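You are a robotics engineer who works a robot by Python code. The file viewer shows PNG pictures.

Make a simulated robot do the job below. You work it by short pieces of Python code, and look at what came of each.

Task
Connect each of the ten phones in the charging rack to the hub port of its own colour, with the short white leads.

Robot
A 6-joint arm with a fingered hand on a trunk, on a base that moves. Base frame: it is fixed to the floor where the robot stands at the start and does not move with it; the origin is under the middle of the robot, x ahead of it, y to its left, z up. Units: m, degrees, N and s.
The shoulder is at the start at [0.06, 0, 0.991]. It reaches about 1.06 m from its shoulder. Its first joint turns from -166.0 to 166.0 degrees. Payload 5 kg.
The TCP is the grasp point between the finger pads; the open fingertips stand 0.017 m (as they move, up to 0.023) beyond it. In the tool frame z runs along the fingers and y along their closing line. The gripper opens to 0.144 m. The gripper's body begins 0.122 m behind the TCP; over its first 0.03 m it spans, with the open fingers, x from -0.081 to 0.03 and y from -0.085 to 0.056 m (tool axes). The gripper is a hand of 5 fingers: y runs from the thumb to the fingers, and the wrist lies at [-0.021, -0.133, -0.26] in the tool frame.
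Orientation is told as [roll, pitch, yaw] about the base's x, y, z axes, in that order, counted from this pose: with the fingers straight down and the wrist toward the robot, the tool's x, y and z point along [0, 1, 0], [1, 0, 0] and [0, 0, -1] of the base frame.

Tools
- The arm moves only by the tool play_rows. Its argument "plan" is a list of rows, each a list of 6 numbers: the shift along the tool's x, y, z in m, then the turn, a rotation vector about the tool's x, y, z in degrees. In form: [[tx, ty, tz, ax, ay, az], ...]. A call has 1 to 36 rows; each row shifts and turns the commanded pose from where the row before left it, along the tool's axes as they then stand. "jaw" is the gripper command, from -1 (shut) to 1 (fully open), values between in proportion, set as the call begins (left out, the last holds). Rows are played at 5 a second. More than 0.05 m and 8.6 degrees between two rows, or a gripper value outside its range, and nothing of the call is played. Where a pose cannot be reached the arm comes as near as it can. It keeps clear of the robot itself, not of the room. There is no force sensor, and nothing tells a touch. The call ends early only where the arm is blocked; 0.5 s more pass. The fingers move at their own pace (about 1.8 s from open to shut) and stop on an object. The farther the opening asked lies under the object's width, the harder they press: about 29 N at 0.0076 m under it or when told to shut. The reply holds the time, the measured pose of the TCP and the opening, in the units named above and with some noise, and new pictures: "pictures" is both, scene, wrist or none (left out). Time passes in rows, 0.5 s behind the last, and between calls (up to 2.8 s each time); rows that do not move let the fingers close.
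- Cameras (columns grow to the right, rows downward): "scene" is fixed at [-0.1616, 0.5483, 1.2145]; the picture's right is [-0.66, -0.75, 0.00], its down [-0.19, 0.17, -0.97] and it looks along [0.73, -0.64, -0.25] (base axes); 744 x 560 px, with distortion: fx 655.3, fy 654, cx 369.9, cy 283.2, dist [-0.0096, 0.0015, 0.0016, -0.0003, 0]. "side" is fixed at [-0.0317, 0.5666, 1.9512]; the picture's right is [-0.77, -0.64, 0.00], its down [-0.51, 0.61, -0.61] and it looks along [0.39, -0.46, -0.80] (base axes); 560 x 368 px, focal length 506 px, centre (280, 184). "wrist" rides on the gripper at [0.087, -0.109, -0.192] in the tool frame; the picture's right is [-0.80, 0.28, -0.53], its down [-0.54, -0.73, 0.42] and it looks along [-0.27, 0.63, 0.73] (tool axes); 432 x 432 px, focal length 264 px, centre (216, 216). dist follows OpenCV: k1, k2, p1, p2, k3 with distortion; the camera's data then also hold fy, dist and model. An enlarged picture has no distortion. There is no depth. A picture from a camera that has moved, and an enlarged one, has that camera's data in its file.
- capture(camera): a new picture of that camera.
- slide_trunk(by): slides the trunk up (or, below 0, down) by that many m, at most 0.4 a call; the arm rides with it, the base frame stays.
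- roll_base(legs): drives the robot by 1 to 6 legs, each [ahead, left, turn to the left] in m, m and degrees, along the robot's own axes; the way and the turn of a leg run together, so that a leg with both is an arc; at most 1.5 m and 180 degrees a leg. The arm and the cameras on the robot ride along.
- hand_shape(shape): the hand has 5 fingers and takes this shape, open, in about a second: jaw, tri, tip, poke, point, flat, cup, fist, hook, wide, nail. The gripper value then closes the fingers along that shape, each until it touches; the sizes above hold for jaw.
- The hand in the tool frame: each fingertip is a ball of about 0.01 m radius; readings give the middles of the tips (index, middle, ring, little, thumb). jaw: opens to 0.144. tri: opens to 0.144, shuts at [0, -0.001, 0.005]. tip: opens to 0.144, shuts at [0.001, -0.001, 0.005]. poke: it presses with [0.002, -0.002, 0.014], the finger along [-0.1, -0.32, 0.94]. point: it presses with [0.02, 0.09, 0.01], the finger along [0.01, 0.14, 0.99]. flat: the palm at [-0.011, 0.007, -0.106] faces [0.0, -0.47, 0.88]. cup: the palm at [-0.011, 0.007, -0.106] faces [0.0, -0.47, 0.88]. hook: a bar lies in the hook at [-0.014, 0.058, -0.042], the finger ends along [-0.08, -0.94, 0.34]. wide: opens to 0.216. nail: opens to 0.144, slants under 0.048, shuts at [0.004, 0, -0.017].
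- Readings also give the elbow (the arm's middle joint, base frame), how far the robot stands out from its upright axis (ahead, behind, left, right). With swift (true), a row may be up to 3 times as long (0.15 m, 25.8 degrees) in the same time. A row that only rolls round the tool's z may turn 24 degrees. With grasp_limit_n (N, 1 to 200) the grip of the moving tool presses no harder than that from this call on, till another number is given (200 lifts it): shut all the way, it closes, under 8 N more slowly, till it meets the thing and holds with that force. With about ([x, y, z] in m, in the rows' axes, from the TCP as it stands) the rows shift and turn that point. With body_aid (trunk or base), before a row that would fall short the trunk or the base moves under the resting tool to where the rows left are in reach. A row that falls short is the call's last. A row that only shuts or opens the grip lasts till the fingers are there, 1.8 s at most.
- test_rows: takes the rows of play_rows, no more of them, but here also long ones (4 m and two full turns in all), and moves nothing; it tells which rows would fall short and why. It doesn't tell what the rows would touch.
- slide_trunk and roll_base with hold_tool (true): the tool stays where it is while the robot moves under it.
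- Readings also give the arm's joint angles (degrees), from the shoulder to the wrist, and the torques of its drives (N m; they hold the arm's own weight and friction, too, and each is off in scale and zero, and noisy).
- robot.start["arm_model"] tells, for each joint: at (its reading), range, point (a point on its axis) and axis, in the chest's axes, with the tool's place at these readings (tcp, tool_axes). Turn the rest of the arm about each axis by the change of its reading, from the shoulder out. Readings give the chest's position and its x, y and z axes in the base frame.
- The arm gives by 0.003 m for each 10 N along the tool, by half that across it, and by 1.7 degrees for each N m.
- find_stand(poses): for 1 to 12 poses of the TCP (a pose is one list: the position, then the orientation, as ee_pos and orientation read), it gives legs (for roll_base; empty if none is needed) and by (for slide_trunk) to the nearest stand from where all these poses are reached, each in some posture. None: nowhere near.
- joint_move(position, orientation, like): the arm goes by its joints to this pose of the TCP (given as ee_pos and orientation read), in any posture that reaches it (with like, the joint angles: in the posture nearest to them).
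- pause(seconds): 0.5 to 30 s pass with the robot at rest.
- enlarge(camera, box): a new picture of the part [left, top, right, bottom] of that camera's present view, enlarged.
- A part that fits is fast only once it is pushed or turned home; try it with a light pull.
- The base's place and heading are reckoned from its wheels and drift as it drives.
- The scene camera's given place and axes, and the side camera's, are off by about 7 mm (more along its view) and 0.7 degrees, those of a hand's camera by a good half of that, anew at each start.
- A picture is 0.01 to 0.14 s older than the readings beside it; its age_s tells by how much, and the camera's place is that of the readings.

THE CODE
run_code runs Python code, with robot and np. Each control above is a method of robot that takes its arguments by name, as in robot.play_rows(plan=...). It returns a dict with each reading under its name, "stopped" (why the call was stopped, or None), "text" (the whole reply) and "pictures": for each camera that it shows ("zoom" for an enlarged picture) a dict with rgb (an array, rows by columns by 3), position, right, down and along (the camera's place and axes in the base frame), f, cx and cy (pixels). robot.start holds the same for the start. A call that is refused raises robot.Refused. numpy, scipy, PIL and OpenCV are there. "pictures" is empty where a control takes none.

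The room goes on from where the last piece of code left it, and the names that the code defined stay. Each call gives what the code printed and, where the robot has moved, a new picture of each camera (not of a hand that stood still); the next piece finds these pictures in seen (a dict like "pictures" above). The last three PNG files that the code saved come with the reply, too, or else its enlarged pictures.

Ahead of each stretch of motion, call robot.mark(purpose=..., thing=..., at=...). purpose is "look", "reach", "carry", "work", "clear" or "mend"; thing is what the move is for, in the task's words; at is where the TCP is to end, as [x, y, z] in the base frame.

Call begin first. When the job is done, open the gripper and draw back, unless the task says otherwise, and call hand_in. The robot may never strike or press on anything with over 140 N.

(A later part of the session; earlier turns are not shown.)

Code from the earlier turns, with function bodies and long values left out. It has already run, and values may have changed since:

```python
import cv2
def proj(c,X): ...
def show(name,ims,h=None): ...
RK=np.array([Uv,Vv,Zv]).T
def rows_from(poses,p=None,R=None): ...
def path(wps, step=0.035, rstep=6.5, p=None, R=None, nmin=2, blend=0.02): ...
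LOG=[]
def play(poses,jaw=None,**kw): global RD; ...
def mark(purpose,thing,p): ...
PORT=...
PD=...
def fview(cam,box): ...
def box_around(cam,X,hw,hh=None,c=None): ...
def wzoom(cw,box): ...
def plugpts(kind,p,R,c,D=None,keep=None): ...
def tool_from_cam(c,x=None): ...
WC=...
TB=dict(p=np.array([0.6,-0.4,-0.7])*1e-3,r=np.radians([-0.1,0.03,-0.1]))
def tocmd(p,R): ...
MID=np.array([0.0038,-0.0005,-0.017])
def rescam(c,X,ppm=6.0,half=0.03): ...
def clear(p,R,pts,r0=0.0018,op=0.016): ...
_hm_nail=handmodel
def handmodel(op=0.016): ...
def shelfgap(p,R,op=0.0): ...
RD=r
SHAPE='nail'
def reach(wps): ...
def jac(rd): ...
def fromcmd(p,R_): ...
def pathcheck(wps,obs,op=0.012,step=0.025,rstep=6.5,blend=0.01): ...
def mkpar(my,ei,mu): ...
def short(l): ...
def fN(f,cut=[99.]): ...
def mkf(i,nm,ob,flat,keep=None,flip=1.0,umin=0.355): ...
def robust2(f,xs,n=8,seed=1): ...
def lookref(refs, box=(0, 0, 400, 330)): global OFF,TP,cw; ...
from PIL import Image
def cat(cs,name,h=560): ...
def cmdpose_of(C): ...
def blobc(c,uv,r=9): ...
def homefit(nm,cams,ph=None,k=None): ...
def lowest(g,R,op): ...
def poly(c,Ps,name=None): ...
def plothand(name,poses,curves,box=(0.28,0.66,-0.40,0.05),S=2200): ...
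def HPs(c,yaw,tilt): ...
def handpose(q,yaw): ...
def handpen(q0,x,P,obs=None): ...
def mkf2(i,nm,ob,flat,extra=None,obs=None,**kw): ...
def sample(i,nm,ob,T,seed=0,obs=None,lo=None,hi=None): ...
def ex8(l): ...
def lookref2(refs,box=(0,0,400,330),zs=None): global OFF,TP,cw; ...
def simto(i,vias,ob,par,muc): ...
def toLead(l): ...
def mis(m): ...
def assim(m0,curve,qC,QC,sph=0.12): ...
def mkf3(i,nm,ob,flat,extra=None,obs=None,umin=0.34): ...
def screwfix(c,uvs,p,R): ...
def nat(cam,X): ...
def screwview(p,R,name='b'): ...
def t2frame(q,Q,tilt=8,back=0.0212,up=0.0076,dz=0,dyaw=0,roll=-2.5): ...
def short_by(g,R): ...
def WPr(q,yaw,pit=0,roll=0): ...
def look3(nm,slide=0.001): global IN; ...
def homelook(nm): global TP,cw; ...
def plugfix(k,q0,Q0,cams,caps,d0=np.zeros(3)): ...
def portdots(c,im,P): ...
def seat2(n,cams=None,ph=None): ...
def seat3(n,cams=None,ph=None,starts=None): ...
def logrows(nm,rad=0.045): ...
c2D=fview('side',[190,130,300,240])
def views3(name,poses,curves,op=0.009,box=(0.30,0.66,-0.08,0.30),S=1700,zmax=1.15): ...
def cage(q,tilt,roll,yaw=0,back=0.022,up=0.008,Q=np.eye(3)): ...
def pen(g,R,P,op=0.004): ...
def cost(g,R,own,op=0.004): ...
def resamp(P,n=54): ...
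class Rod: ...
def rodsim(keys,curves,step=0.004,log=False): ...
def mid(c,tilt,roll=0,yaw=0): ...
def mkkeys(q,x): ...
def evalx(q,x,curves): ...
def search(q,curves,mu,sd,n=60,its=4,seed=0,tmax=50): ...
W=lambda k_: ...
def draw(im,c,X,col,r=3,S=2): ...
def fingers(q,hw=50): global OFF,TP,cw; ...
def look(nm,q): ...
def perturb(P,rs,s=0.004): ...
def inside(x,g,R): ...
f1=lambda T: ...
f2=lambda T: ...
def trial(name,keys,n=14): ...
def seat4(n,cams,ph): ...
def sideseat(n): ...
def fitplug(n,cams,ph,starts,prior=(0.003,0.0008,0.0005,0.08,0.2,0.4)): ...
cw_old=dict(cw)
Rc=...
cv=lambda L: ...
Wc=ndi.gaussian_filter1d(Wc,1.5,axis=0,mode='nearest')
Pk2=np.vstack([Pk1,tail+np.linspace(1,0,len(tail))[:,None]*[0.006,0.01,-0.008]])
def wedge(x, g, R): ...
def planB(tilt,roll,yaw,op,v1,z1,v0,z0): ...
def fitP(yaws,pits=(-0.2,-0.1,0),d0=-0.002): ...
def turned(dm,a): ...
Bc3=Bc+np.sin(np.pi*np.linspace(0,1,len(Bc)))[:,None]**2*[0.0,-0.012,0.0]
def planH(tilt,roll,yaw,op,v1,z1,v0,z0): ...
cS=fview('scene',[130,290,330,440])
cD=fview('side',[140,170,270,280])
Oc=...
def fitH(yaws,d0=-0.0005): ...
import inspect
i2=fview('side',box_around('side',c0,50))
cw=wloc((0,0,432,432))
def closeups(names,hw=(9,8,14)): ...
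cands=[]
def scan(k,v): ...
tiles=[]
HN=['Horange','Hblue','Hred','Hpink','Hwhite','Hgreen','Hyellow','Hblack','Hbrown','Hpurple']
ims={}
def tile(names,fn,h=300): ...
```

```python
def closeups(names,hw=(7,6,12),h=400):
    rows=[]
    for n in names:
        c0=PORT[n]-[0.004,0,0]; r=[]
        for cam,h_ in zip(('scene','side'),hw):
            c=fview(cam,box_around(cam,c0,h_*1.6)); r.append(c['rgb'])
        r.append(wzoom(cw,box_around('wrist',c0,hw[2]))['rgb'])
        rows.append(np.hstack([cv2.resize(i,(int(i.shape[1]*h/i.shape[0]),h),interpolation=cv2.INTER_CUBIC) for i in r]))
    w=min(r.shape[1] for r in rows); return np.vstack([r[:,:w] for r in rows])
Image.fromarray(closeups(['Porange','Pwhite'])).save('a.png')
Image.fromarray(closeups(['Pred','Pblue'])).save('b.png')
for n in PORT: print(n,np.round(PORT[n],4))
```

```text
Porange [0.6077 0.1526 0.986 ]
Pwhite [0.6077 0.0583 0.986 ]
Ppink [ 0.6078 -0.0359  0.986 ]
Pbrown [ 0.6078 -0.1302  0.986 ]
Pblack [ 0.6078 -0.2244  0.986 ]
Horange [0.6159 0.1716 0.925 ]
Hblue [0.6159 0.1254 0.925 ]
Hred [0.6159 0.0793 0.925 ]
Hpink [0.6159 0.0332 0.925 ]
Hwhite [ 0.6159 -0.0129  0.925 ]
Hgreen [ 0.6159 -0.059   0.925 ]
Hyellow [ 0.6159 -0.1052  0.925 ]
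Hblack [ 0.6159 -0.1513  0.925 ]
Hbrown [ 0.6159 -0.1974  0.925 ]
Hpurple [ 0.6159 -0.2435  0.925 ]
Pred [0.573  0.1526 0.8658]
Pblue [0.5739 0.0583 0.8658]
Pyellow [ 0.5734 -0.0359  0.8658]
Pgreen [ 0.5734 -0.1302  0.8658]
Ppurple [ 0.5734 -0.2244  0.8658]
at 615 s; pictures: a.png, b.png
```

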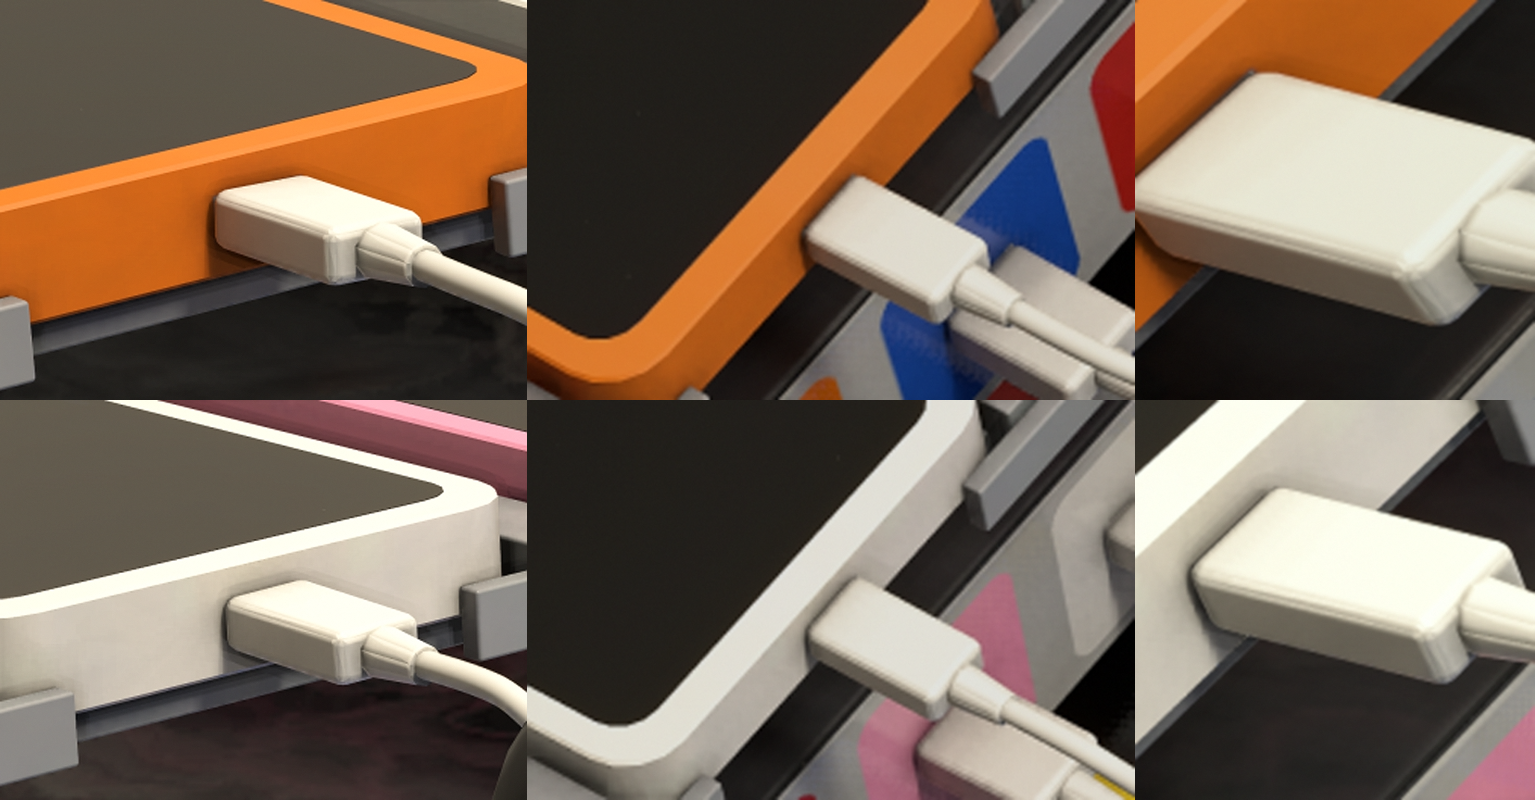

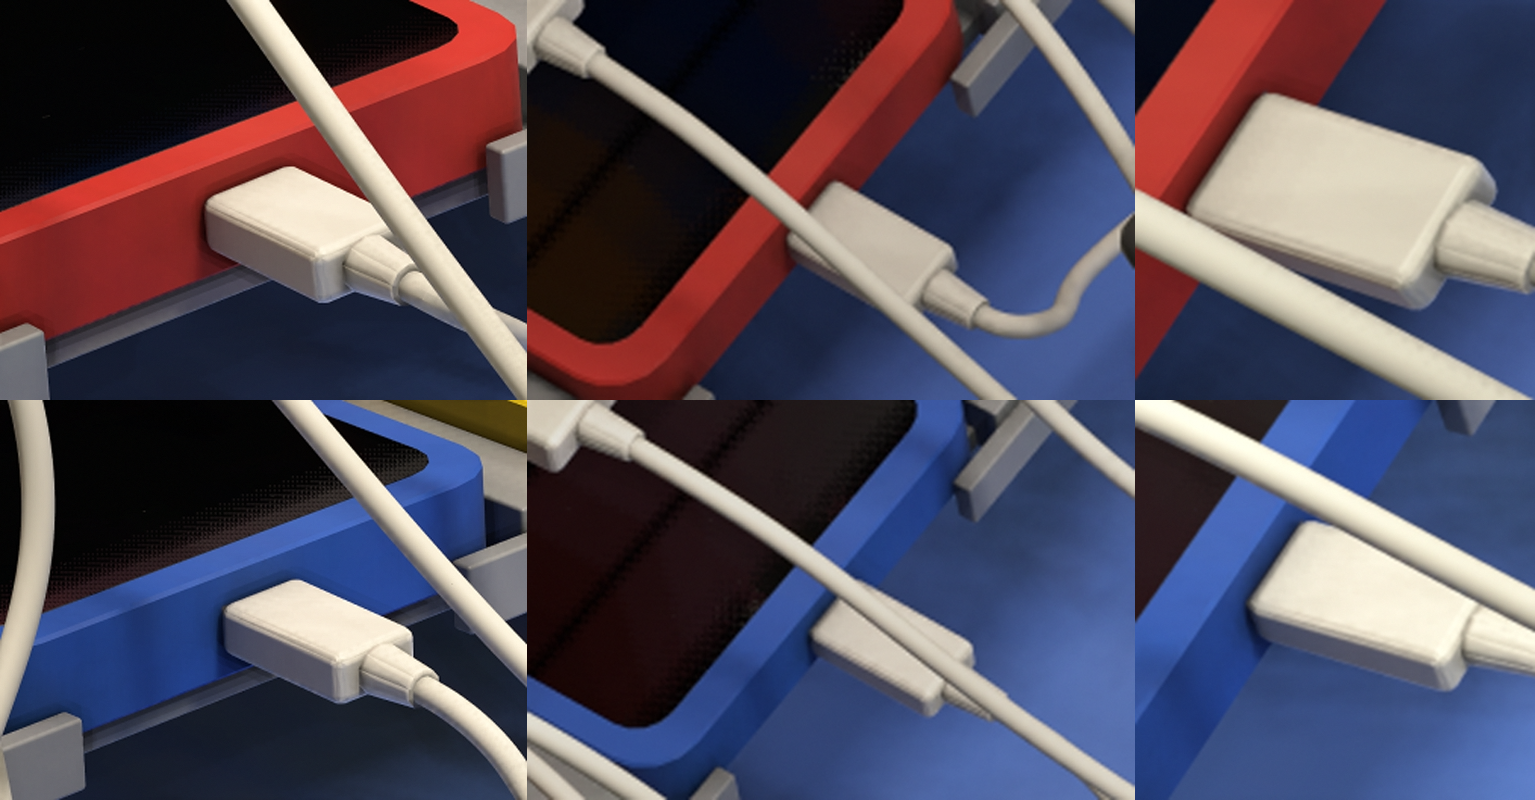

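```python
def scanall(n,minpx=1.2):
    out=[]
    def scan(k,v):
        if isinstance(v,dict) and 'rgb' in v and 'R' in v and 'p' in v:
            try:
                uv=proj(v,PORT[n]-[0.011,0,0]); h,w=v['rgb'].shape[:2]; dist=(PORT[n]-v['p'])@v['R'][2]
                if dist>0 and 20<uv[0]<w-20 and 20<uv[1]<h-20 and v['f']/dist/1e3>minpx and not any(v is o[1] for o in out): out.append((k,v,v['f']/dist/1e3))
            except Exception: pass
    for k,v in list(globals().items()):
        if k in('cands','v','k'): continue
        scan(k,v)
        if isinstance(v,(list,tuple)) and len(v)<40:
            for i,x in enumerate(v): scan(f'{k}[{i}]',x)
    return out
cands=scanall('Porange'); tiles=[]
for k,v,s in cands:
    r=rescam(v,PORT['Porange']-[0.008,0,0],5.0); uv=proj(r,PORT['Porange']-[0.008,0,0])
    t=cv2.getRectSubPix(np.ascontiguousarray(r['raw']).astype(np.uint8),(200,170),(float(uv[0]),float(uv[1])))
    cv2.putText(t,f'{k} {s:.1f}',(2,14),0,0.5,(255,255,0),1); tiles.append(t)
while len(tiles)%8: tiles.append(np.zeros_like(tiles[0]))
Image.fromarray(np.vstack([np.hstack(tiles[i:i+8]) for i in range(0,len(tiles),8)])).save('a.png')
print(MID)
```

```text
[ 0.0038 -0.0005 -0.017 ]
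at 615 s; pictures: a.png
```

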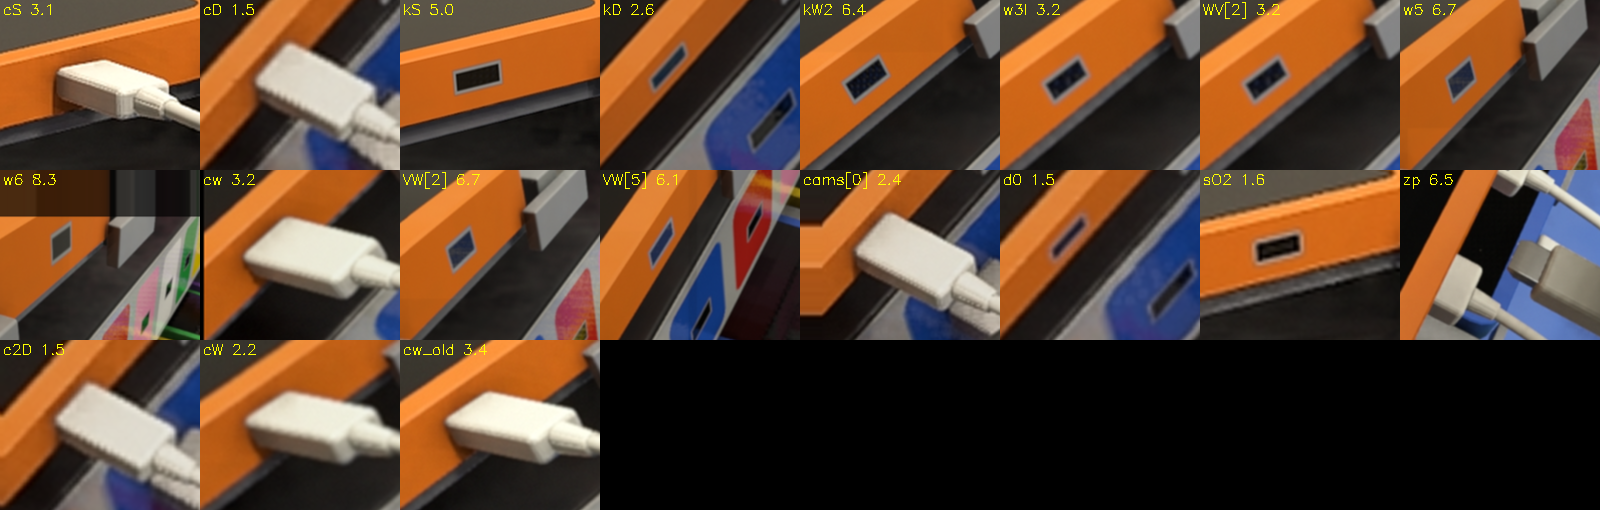

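```python
ph=np.array([-0.00069,-0.00031,0])
seat3('Porange',cams=[cS,cD],ph=ph); seat3('Porange',cams=[c2D],ph=ph); seat3('Porange',cams=[cD],ph=ph); seat3('Porange',cams=[cw_old,c2D],ph=ph)
for k in ('Rc','Bc3','Oc','Pk2','Wc'):
    X=np.array(globals()[k]); print(k,X.shape,np.round(X[::max(1,len(X)//12)]*1e3).astype(int).tolist())
print([ (i,np.round(fromcmd(l[0]['p'],l[0]['R'])[0]*1e3,1).tolist(),round(l[1]['gripper opening'] if 'gripper opening' in l[1] else -1,4)) for i,l in list(enumerate(LOG))[-16:]]); print(RD.keys())
```

```text
Porange front - port [ 0.1   0.01 -0.15] [ 3.6 -1.2  1.5] phone [-0.69 -0.31  0.  ] 68
Porange front - port [-0.04  0.04 -0.  ] [ 2.5 -1.5  1. ] phone [-0.69 -0.31  0.  ] 27
Porange front - port [-0.11 -0.   -0.03] [0.7 1.2 0.3] phone [-0.69 -0.31  0.  ] 25
Porange front - port [-0.23  0.26  0.35] [ 2.8 -1.6  1.2] phone [-0.69 -0.31  0.  ] 65
Rc (90, 3) [[543, 154, 866], [545, 132, 848], [550, 104, 840], [541, 88, 850], [526, 78, 865], [507, 68, 876], [489, 57, 878], [473, 64, 868], [490, 74, 869], [511, 76, 879], [526, 79, 893], [549, 77, 905], [569, 78, 917]]
Bc3 (90, 3) [[541, 60, 868], [523, 73, 860], [507, 87, 852], [482, 118, 863], [462, 148, 877], [456, 167, 885], [462, 177, 890], [477, 181, 893], [492, 171, 898], [505, 160, 904], [517, 154, 913], [546, 137, 915], [569, 131, 921]]
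Oc (90, 3) [[577, 151, 985], [549, 148, 980], [530, 144, 968], [516, 139, 953], [505, 138, 935], [499, 143, 916], [487, 163, 906], [474, 178, 894], [476, 178, 875], [497, 176, 887], [517, 175, 899], [537, 175, 911], [562, 174, 921]]
Pk2 (79, 3) [[586, 33, 925], [567, 29, 916], [552, 28, 901], [538, 26, 887], [524, 20, 874], [501, 16, 871], [482, 9, 878], [479, -3, 893], [497, -34, 925], [506, -34, 942], [520, -37, 957], [534, -37, 971], [552, -36, 981], [577, -37, 985]]
Wc (70, 3) [[582, -9, 930], [564, -11, 924], [537, -6, 926], [510, 0, 931], [490, -5, 927], [472, -15, 919], [472, -13, 906], [488, 2, 911], [501, 19, 928], [513, 33, 944], [523, 44, 959], [533, 52, 972], [546, 56, 981], [562, 58, 985]]
[(314, [547.2, 68.9, 856.9], -1), (315, [547.5, 68.6, 856.4], -1), (316, [548.4, 58.9, 856.7], -1), (317, [554.9, 57.4, 858.4], -1), (318, [559.4, 60.6, 857.9], -1), (319, [549.6, 59.2, 857.1], -1), (320, [547.0, 58.5, 856.8], -1), (321, [511.1, 70.1, 890.6], -1), (322, [570.0, 129.6, 923.1], -1), (323, [588.3, 127.9, 915.0], -1), (324, [588.8, 126.9, 914.0], -1), (325, [597.8, 125.1, 915.0], -1), (326, [588.3, 123.9, 914.0], -1), (327, [570.4, 128.5, 922.0], -1), (328, [527.1, 135.8, 941.7], -1), (329, [417.0, 129.7, 979.8], -1)]
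dict_keys(['stopped', 'text', 'clock', 'ee_pos', 'orientation', 'opening', 'shape', 'fingertips', 'joint angles', 'joint torques', 'elbow', "joints allow a turn about the tool's z of", 'trunk travel left (down, up)', 'robot x, y, heading', 'stands out', 'chest position', 'chest axes', 'pictures'])
at 615 s; pictures: none, as the robot has not moved
```

```python
import types
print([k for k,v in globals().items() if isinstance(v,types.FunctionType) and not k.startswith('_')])
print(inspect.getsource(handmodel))
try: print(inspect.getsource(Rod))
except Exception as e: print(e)
c0=np.array([0.53,0.07,0.92])
cS=fview('scene',box_around('scene',c0,110)); cD=fview('side',box_around('side',c0,75))
ims=[]
for c in (cS,cD,cw):
    im=np.ascontiguousarray(c['rgb']).copy(); s=900/im.shape[0] if c is cw else 700/im.shape[0]; im=cv2.resize(im,None,fx=s,fy=s,interpolation=cv2.INTER_CUBIC)
    for X,col in ((Rc,(255,0,0)),(Bc3,(0,0,255)),(Oc,(255,128,0)),(Pk2,(255,0,255)),(Wc,(0,200,0))):
        for uv in proj(c,np.array(X))[::2]: cv2.circle(im,(int((uv[0]+.5)*s),int((uv[1]+.5)*s)),2,col,-1)
    ims.append(im)
show('a',[ims[0]]); show('b',[ims[1]]); show('c',[ims[2]])
```

```text
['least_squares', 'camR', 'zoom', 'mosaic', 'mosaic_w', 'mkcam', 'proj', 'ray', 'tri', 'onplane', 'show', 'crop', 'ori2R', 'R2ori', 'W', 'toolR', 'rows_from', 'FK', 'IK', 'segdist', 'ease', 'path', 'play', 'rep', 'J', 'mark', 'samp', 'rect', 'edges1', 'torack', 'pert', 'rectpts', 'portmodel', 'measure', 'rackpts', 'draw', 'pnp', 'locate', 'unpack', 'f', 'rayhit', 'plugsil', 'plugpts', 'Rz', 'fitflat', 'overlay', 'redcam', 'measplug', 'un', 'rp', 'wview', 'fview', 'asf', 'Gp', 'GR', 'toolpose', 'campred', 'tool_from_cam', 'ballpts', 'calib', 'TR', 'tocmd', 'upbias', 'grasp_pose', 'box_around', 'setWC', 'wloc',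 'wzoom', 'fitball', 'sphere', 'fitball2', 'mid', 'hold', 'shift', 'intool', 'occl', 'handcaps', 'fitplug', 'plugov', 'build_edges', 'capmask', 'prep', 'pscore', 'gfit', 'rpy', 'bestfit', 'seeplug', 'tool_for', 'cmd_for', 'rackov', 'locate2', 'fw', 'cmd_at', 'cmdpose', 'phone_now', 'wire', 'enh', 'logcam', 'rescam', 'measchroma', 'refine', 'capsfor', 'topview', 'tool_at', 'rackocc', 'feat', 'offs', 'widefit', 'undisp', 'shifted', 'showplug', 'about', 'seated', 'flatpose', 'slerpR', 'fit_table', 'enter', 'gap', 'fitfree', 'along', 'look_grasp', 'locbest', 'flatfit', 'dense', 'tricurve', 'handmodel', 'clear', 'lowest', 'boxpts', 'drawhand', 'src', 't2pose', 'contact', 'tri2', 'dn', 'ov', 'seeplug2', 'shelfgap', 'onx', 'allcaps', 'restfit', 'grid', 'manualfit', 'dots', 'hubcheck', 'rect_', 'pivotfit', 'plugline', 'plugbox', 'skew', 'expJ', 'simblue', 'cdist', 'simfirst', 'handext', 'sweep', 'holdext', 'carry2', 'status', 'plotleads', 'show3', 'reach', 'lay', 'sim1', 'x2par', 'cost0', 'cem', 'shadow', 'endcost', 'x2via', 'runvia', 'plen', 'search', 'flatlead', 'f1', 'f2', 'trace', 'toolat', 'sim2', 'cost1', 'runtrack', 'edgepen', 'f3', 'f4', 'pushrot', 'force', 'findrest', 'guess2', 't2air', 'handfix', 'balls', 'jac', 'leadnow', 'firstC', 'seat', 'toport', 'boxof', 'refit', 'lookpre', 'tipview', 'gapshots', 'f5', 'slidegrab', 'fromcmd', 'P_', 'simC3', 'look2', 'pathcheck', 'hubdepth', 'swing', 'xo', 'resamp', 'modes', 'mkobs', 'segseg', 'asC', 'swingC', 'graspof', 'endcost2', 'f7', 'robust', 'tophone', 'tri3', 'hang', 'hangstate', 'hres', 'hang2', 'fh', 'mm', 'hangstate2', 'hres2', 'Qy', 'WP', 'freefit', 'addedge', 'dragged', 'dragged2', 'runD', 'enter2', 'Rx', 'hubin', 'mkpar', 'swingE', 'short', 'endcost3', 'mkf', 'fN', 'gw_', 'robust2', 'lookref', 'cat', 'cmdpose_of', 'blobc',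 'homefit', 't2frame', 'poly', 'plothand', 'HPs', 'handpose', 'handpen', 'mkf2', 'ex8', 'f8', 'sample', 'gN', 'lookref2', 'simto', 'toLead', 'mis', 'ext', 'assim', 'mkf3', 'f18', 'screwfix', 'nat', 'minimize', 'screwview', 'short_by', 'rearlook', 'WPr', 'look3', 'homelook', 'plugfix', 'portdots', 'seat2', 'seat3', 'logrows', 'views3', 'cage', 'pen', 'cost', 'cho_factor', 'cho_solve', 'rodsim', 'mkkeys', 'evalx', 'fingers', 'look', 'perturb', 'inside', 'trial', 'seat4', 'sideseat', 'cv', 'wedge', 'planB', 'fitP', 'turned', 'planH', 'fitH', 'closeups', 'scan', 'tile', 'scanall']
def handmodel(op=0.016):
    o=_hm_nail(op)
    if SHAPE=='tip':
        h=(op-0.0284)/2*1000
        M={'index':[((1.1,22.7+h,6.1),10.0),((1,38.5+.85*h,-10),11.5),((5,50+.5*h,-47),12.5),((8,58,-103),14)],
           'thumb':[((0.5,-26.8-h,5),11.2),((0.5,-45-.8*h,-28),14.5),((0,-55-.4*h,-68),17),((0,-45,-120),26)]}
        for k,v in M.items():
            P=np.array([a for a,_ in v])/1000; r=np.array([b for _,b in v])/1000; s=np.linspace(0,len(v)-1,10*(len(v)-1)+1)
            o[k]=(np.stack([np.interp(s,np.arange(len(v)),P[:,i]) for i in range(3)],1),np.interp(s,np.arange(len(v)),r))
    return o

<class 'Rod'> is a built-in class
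at 615 s; pictures: a.png, b.png, c.png
```

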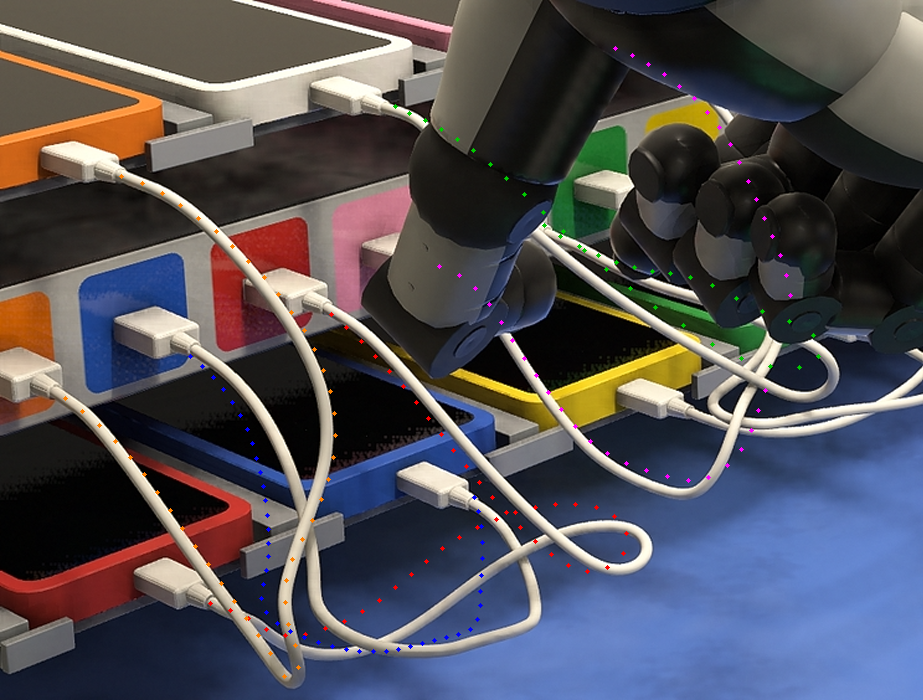

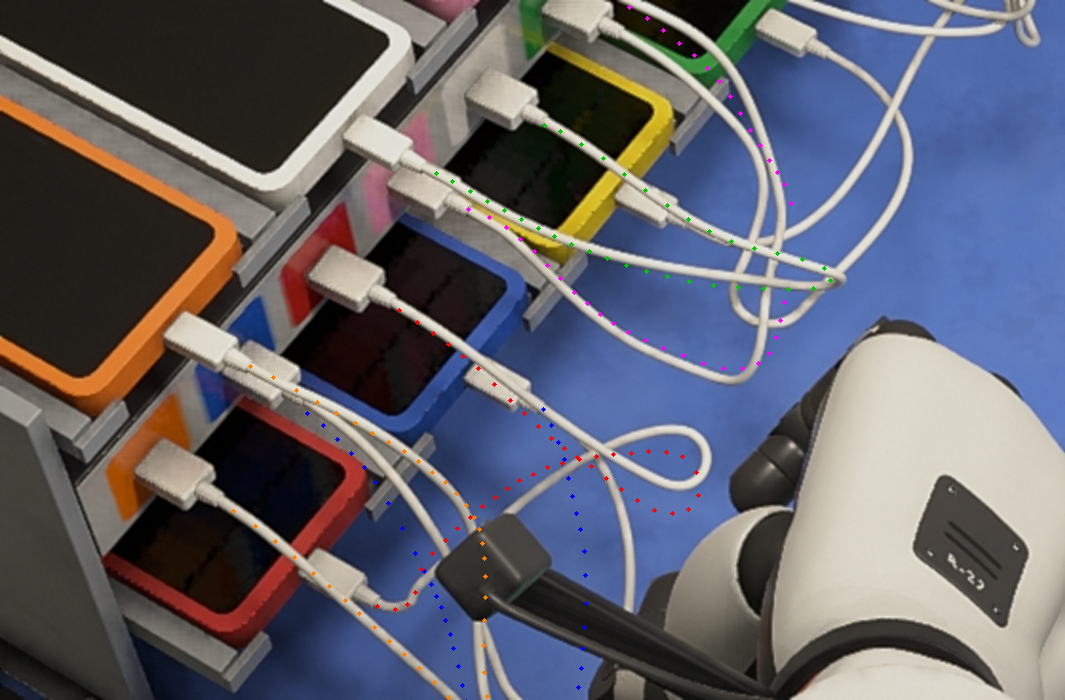

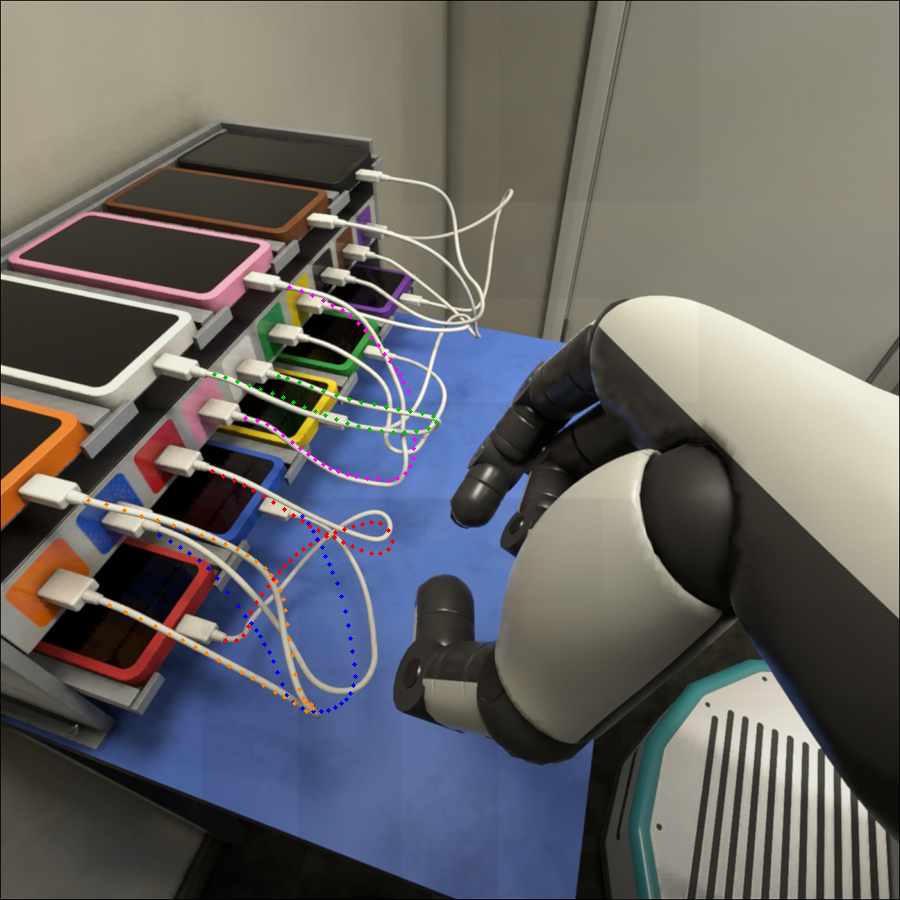

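```python
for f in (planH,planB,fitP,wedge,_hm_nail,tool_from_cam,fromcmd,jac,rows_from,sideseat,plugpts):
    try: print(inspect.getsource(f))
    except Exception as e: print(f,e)
print(SHAPE, TB, WC['p'], RK)
for i in range(300,330): 
    r=LOG[i][1]; p,R=fromcmd(LOG[i][0]['p'],LOG[i][0]['R']); print(i,round(r['clock'],1),np.round((p+R@MID)*1e3,1),round(np.degrees(np.arccos(-R[2,2])),1),r['opening'])
```

```text
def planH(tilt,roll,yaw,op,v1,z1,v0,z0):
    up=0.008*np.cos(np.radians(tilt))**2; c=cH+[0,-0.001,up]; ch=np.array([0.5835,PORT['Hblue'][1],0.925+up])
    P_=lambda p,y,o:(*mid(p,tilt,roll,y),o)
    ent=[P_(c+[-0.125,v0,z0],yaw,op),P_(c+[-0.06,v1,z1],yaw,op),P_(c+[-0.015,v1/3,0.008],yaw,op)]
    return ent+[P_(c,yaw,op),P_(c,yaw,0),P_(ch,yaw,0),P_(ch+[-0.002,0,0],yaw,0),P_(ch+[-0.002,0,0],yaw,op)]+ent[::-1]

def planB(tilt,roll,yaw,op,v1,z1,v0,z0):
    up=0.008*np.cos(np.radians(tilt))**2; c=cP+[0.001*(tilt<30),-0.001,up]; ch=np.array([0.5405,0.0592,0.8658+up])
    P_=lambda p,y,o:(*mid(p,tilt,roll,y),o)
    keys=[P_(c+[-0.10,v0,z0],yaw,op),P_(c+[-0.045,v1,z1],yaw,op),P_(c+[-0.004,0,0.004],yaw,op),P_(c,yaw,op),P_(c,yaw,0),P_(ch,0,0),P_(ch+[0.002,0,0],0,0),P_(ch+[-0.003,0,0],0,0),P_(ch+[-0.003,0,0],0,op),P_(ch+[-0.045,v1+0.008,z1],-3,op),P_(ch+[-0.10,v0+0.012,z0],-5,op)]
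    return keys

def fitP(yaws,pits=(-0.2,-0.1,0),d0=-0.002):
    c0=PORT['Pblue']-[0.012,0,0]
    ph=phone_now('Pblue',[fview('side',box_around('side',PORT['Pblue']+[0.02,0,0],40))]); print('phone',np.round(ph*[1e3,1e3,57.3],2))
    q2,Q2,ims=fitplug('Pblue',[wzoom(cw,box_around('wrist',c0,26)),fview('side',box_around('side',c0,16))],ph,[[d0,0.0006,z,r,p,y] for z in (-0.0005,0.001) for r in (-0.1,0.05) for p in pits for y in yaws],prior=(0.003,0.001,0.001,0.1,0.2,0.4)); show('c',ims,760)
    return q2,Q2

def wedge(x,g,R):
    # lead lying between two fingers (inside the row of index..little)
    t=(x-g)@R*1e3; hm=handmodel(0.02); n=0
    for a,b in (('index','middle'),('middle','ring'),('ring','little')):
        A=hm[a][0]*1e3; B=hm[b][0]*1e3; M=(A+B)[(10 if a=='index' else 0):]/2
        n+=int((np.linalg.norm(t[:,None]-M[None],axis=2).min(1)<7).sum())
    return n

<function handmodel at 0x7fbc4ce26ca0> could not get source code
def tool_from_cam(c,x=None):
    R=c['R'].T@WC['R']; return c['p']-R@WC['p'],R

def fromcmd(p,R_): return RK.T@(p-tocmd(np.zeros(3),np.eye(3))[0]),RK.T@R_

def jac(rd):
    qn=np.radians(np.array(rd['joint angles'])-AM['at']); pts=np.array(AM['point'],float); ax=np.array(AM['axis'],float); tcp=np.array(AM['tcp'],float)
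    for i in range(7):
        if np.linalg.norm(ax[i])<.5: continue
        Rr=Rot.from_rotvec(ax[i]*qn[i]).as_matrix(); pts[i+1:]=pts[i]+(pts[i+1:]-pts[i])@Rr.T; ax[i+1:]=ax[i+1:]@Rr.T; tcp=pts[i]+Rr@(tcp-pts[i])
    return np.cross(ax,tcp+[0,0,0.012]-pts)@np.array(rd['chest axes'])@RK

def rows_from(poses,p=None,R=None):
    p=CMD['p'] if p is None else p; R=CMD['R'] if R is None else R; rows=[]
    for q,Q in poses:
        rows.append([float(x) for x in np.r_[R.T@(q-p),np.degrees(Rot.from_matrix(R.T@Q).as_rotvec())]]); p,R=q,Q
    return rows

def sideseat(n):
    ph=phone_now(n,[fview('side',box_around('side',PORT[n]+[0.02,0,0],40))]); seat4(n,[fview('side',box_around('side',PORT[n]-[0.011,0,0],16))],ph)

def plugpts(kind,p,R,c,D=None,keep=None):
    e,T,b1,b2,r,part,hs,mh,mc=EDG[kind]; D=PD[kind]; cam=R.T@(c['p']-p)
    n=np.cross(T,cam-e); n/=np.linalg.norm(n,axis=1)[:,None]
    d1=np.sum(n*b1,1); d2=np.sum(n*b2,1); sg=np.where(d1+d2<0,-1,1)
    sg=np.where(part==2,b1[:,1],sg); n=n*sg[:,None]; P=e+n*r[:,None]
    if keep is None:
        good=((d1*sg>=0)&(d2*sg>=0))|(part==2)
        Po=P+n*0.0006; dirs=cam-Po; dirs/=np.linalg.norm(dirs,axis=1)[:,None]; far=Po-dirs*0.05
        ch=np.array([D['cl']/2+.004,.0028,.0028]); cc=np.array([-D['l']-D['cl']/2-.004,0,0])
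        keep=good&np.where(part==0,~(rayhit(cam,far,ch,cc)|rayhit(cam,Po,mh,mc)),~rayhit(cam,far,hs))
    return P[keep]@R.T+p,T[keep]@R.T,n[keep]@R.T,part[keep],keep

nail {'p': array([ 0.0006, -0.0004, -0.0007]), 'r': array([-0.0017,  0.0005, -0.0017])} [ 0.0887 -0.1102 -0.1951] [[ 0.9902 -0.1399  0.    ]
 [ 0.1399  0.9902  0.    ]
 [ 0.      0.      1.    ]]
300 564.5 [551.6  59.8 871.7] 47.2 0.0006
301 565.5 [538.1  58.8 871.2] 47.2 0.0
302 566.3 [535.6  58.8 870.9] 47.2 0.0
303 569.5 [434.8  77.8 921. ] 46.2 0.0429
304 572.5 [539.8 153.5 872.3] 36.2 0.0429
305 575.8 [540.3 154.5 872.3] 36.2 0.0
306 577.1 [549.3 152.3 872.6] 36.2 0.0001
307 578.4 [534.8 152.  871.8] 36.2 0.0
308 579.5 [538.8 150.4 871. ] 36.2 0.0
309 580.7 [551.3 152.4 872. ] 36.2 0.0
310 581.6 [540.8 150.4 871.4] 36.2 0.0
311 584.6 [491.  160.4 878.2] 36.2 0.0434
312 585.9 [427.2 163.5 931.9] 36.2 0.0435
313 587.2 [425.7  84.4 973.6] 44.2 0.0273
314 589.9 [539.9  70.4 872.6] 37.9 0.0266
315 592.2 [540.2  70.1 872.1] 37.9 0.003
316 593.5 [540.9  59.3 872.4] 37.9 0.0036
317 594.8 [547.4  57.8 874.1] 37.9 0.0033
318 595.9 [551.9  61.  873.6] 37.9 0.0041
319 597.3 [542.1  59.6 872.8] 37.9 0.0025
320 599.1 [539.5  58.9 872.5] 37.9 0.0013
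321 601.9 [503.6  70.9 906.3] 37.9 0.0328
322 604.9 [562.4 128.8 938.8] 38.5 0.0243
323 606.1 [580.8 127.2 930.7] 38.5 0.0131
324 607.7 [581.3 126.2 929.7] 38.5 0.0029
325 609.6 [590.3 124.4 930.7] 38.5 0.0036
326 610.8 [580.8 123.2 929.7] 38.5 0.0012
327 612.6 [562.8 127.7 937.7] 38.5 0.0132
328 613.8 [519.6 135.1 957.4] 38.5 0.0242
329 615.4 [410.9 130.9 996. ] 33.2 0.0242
at 615 s; pictures: none, as the robot has not moved
```

```python
print(PD)
for op in (0.0,0.024,0.144):
    print(op,{k:(np.round(P[::10]*1e3,1).tolist(),np.round(r[::10]*1e3,1).tolist()) for k,(P,r) in handmodel(op).items()})
obs={'O':np.array(Oc)[3:],'W':np.array(Wc),'B':np.array(Bc3),'R':np.array(Rc),'Pk':np.array(Pk2)}
for tilt in (20,26,32,38):
  for yaw in (0,-8):
    up=0.008*np.cos(np.radians(tilt))**2
    p,R=mid((0.5748,0.1523,0.986+up),tilt,0,yaw)
    o=[]
    for n_,X in obs.items():
        c_=clear(p,R,X,op=0.012); 
        if n_=='O': c_={k:v for k,v in c_.items() if k not in('index','thumb')}
        m=min(c_,key=c_.get); o.append('%s %s %.0f'%(n_,m[:3],c_[m]))
    print(tilt,yaw,o,shelfgap(p,R,0.012),reach([W((p,R))]))
```

```text
{'A': {'l': 0.01103, 'w': 0.00804, 'h': 0.00405, 'r': 0.0016, 'ml': np.float64(0.008717535222195812), 'mw': np.float64(0.005994984588286349), 'mh': np.float64(0.002222109524197592), 'c1': np.float64(0.003209210366137656), 'c2': np.float64(0.0024265091478868693), 'cl': 0.008, 'ch': np.float64(0.0010443817979612453)}, 'C': {'l': 0.011, 'w': 0.006, 'h': 0.00335, 'r': 0.00145, 'ml': 0.0064, 'mw': np.float64(0.004132224564186209), 'mh': np.float64(0.0012870881441785014), 'c1': np.float64(0.0031877126213753658), 'c2': np.float64(0.00241123191178813), 'cl': 0.008, 'ch': np.float64(0.000503219928522519)}}
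0.0 {'index': ([[3.8, 11.0, -15.6], [5.0, 31.6, -30.0], [6.0, 56.0, -56.0], [8.0, 58.0, -103.0]], [10.3, 12.0, 13.0, 14.0]), 'thumb': ([[2.6, -11.6, -16.8], [-0.5, -44.6, -30.0], [0.0, -52.8, -66.0], [0.0, -45.0, -120.0]], [11.3, 15.0, 17.0, 26.0]), 'middle': ([[-11.0, -5.0, -67.0], [-17.0, 10.0, -38.0], [-20.0, 42.0, -52.0], [-18.0, 55.0, -103.0]], [10.0, 12.0, 13.0, 14.0]), 'ring': ([[-35.0, -10.0, -79.0], [-41.0, 0.0, -50.0], [-44.0, 34.0, -58.0], [-42.0, 52.0, -106.0]], [10.0, 12.0, 13.0, 14.0]), 'little': ([[-52.0, -12.0, -88.0], [-60.0, -4.0, -63.0], [-70.0, 22.0, -66.0], [-66.0, 38.0, -108.0]], [9.0, 11.0, 12.0, 13.0]), 'palm': ([[8.0, 45.0, -112.0], [5.0, -30.0, -150.0], [-50.0, -30.0, -150.0], [-62.0, 40.0, -118.0]], [18.0, 26.0, 26.0, 18.0])}
0.024 {'index': ([[3.8, 23.0, -15.6], [5.0, 41.2, -30.0], [6.0, 62.0, -56.0], [8.0, 58.0, -103.0]], [10.3, 12.0, 13.0, 14.0]), 'thumb': ([[2.6, -23.6, -16.8], [-0.5, -54.2, -30.0], [0.0, -57.6, -66.0], [0.0, -45.0, -120.0]], [11.3, 15.0, 17.0, 26.0]), 'middle': ([[-11.0, -5.0, -67.0], [-17.0, 10.0, -38.0], [-20.0, 42.0, -52.0], [-18.0, 55.0, -103.0]], [10.0, 12.0, 13.0, 14.0]), 'ring': ([[-35.0, -10.0, -79.0], [-41.0, 0.0, -50.0], [-44.0, 34.0, -58.0], [-42.0, 52.0, -106.0]], [10.0, 12.0, 13.0, 14.0]), 'little': ([[-52.0, -12.0, -88.0], [-60.0, -4.0, -63.0], [-70.0, 22.0, -66.0], [-66.0, 38.0, -108.0]], [9.0, 11.0, 12.0, 13.0]), 'palm': ([[8.0, 45.0, -112.0], [5.0, -30.0, -150.0], [-50.0, -30.0, -150.0], [-62.0, 40.0, -118.0]], [18.0, 26.0, 26.0, 18.0])}
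0.144 {'index': ([[3.8, 83.0, -15.6], [5.0, 89.2, -30.0], [6.0, 92.0, -56.0], [8.0, 58.0, -103.0]], [10.3, 12.0, 13.0, 14.0]), 'thumb': ([[2.6, -83.6, -16.8], [-0.5, -102.2, -30.0], [0.0, -81.6, -66.0], [0.0, -45.0, -120.0]], [11.3, 15.0, 17.0, 26.0]), 'middle': ([[-11.0, -5.0, -67.0], [-17.0, 10.0, -38.0], [-20.0, 42.0, -52.0], [-18.0, 55.0, -103.0]], [10.0, 12.0, 13.0, 14.0]), 'ring': ([[-35.0, -10.0, -79.0], [-41.0, 0.0, -50.0], [-44.0, 34.0, -58.0], [-42.0, 52.0, -106.0]], [10.0, 12.0, 13.0, 14.0]), 'little': ([[-52.0, -12.0, -88.0], [-60.0, -4.0, -63.0], [-70.0, 22.0, -66.0], [-66.0, 38.0, -108.0]], [9.0, 11.0, 12.0, 13.0]), 'palm': ([[8.0, 45.0, -112.0], [5.0, -30.0, -150.0], [-50.0, -30.0, -150.0], [-62.0, 40.0, -118.0]], [18.0, 26.0, 26.0, 18.0])}
20 0 ['O mid 12', 'W ind 42', 'B ind 57', 'R ind 76', 'Pk ind 104'] {'index': 19.4, 'thumb': 17.8, 'middle': 48.9, 'ring': 75.7, 'little': 98.2, 'palm': 92.8} ok
20 -8 ['O mid 12', 'W ind 45', 'B ind 58', 'R ind 77', 'Pk ind 105'] {'index': 21.7, 'thumb': 11.8, 'middle': 50.1, 'ring': 74.4, 'little': 93.6, 'palm': 96.0} ok
26 0 ['O mid 9', 'W ind 42', 'B ind 57', 'R ind 76', 'Pk ind 103'] {'index': 19.2, 'thumb': 18.6, 'middle': 48.8, 'ring': 75.9, 'little': 98.7, 'palm': 95.1} ok
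26 -8 ['O mid 9', 'W ind 45', 'B ind 57', 'R ind 77', 'Pk ind 104'] {'index': 21.4, 'thumb': 12.8, 'middle': 50.7, 'ring': 74.1, 'little': 94.6, 'palm': 98.5} ok
32 0 ['O mid 6', 'W ind 41', 'B ind 56', 'R ind 75', 'Pk ind 102'] {'index': 18.9, 'thumb': 19.2, 'middle': 48.5, 'ring': 75.4, 'little': 98.3, 'palm': 97.1} ok
32 -8 ['O mid 6', 'W ind 45', 'B ind 56', 'R ind 76', 'Pk ind 104'] {'index': 21.2, 'thumb': 13.5, 'middle': 50.8, 'ring': 73.7, 'little': 95.3, 'palm': 100.9} ok
38 0 ['O mid 3', 'W ind 40', 'B ind 55', 'R ind 75', 'Pk ind 101'] {'index': 18.6, 'thumb': 19.2, 'middle': 48.1, 'ring': 74.7, 'little': 97.8, 'palm': 99.0} ok
38 -8 ['O mid 2', 'W ind 44', 'B ind 56', 'R ind 75', 'Pk ind 103'] {'index': 20.9, 'thumb': 14.2, 'middle': 50.4, 'ring': 73.2, 'little': 94.7, 'palm': 103.0} ok
at 615 s; pictures: scene, wrist, side
```

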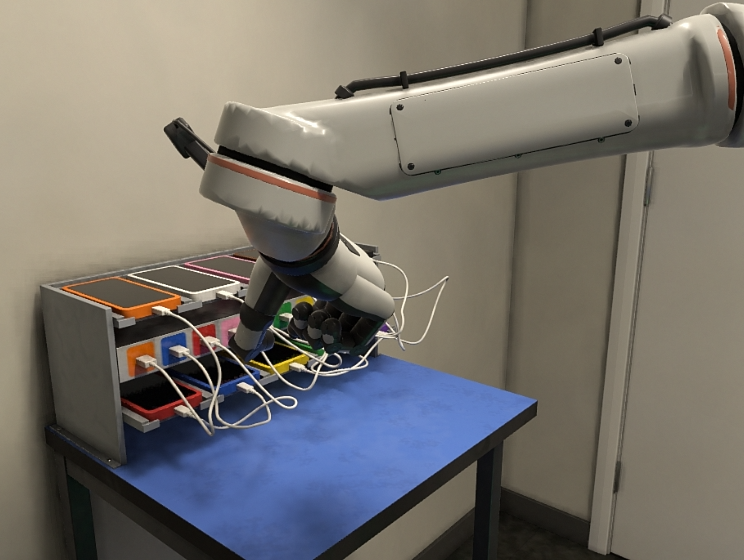

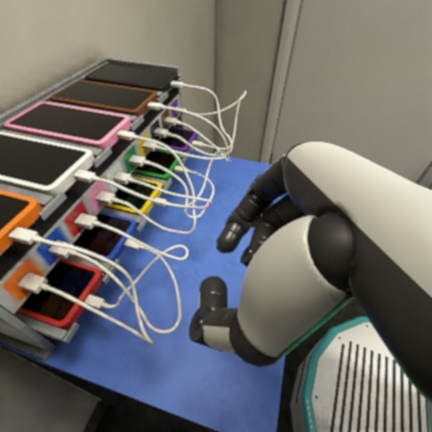

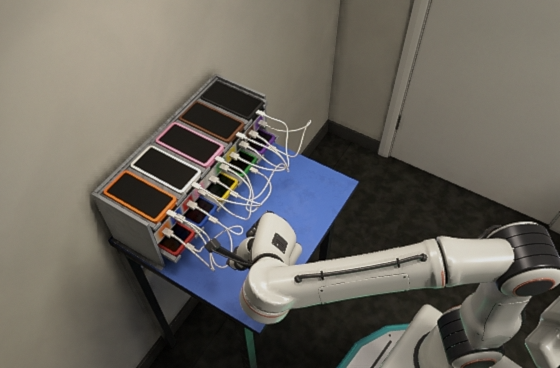

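```python
tiltO=32; upO=0.008*np.cos(np.radians(tiltO))**2
qO=PORT['Porange']+np.array([-0.0007-0.011,-0.0005,0])
cO=np.array([0.5748,0.1520,0.986+upO])
wO=[W(mid((0.49,0.147,1.028),tiltO,0,-2)),W(mid((0.552,0.152,1.016),tiltO,0,-2)),W(mid(cO+[-0.001,0,0.001],tiltO,0,-2))]
pp=pathcheck(wO,obs,op=0.024,step=0.022)
print(reach(wO))
```

```text
[424 130 980] 1 O thu 93 | W ind 116 | B thu 103 | R ind 133 | Pk ind 149 rack 174.1 cam [ 393  249 1187]
[440 133 987] 1 O thu 83 | W ind 106 | B thu 104 | R ind 134 | Pk ind 150 rack 158.4 cam [ 411  252 1194]
[461 137 996] 0 O thu 73 | W ind 95 | B thu 102 | R ind 131 | Pk ind 152 rack 138.4 cam [ 433  256 1203]
[ 484  141 1005] 0 O thu 63 | W ind 87 | B thu 101 | R ind 129 | Pk ind 150 rack 115.9 cam [ 459  261 1213]
[ 509  144 1006] -1 O thu 49 | W ind 74 | B thu 95 | R ind 119 | Pk ind 141 rack 91.2 cam [ 485  264 1213]
[ 534  146 1001] -1 O thu 34 | W ind 61 | B thu 90 | R ind 104 | Pk ind 128 rack 66.1 cam [ 509  265 1208]
[555 147 994] -1 O thu 22 | W ind 52 | B ind 80 | R ind 92 | Pk ind 117 rack 44.3 cam [ 530  267 1202]
[568 147 982] -1 O thu 12 | W ind 43 | B ind 65 | R ind 78 | Pk ind 105 rack 30.0 cam [ 544  267 1190]
[576 147 974] -1 O mid 7 | W ind 36 | B ind 56 | R ind 70 | Pk ind 96 rack 21.9 cam [ 552  267 1181]
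ok
at 615 s; pictures: scene, wrist, side
```

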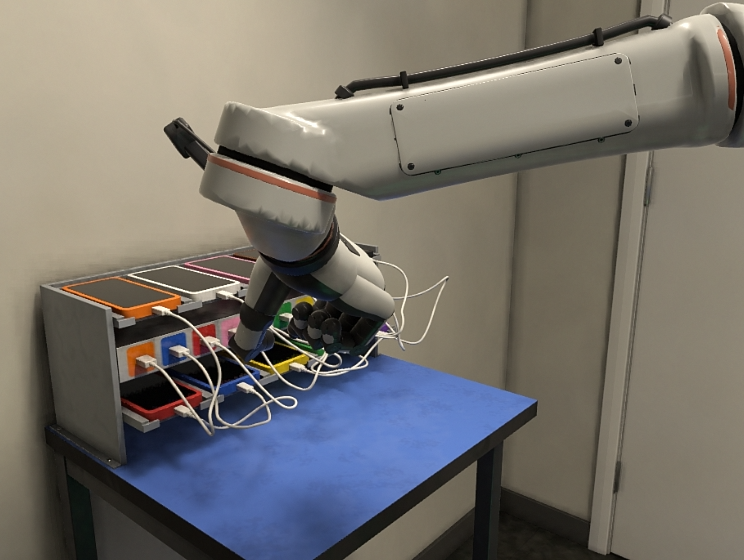

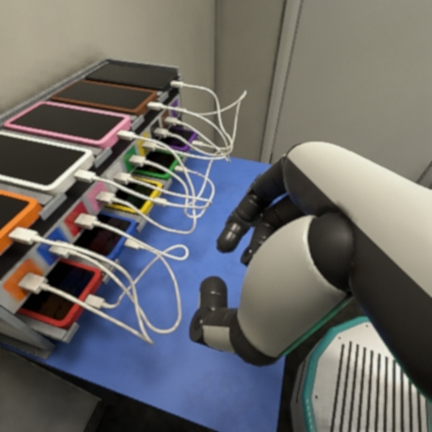

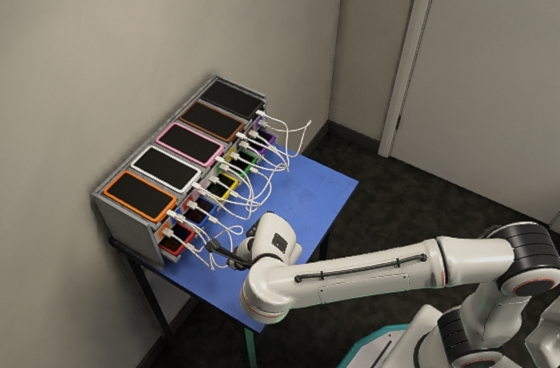

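```python
wO=[W(mid((0.54,0.1515,1.012),tiltO,0,-2)),W(mid(cO+[-0.001,0,0.001],tiltO,0,-2))]
mark('mend','orange phone plug',tocmd(*wO[-1])[0])
play(path([tocmd(*w) for w in wO],step=0.024,blend=0.012))
Tfree=np.array(RD['joint torques']); T0=Tfree.copy()
fingers(qO,50); print('want mid',np.round((cO-qO)*1e3,1))
```

```text
t 617.5 stop None cmd [583.5 152.3 980.4] open 0.0242 tips [  2.9  23.4 -15.5   3.5 -25.4 -19. ] tq [0.53, -28.3, 0.43, -18.34, -3.06, -1.02, -0.02] chz 0.871
loc inliers 171 d [-0.8 -0.9 -0.5]
tool-cmd [-3.09 -1.99 -4.15]
index [-22.  -24.5   5.8] thumb [-22.   24.5   7.1] mid [-22.   -0.    6.4]
want mid [-21.2  -0.1   5.7]
at 617 s; pictures: scene, wrist, side, a.png, b.png
```

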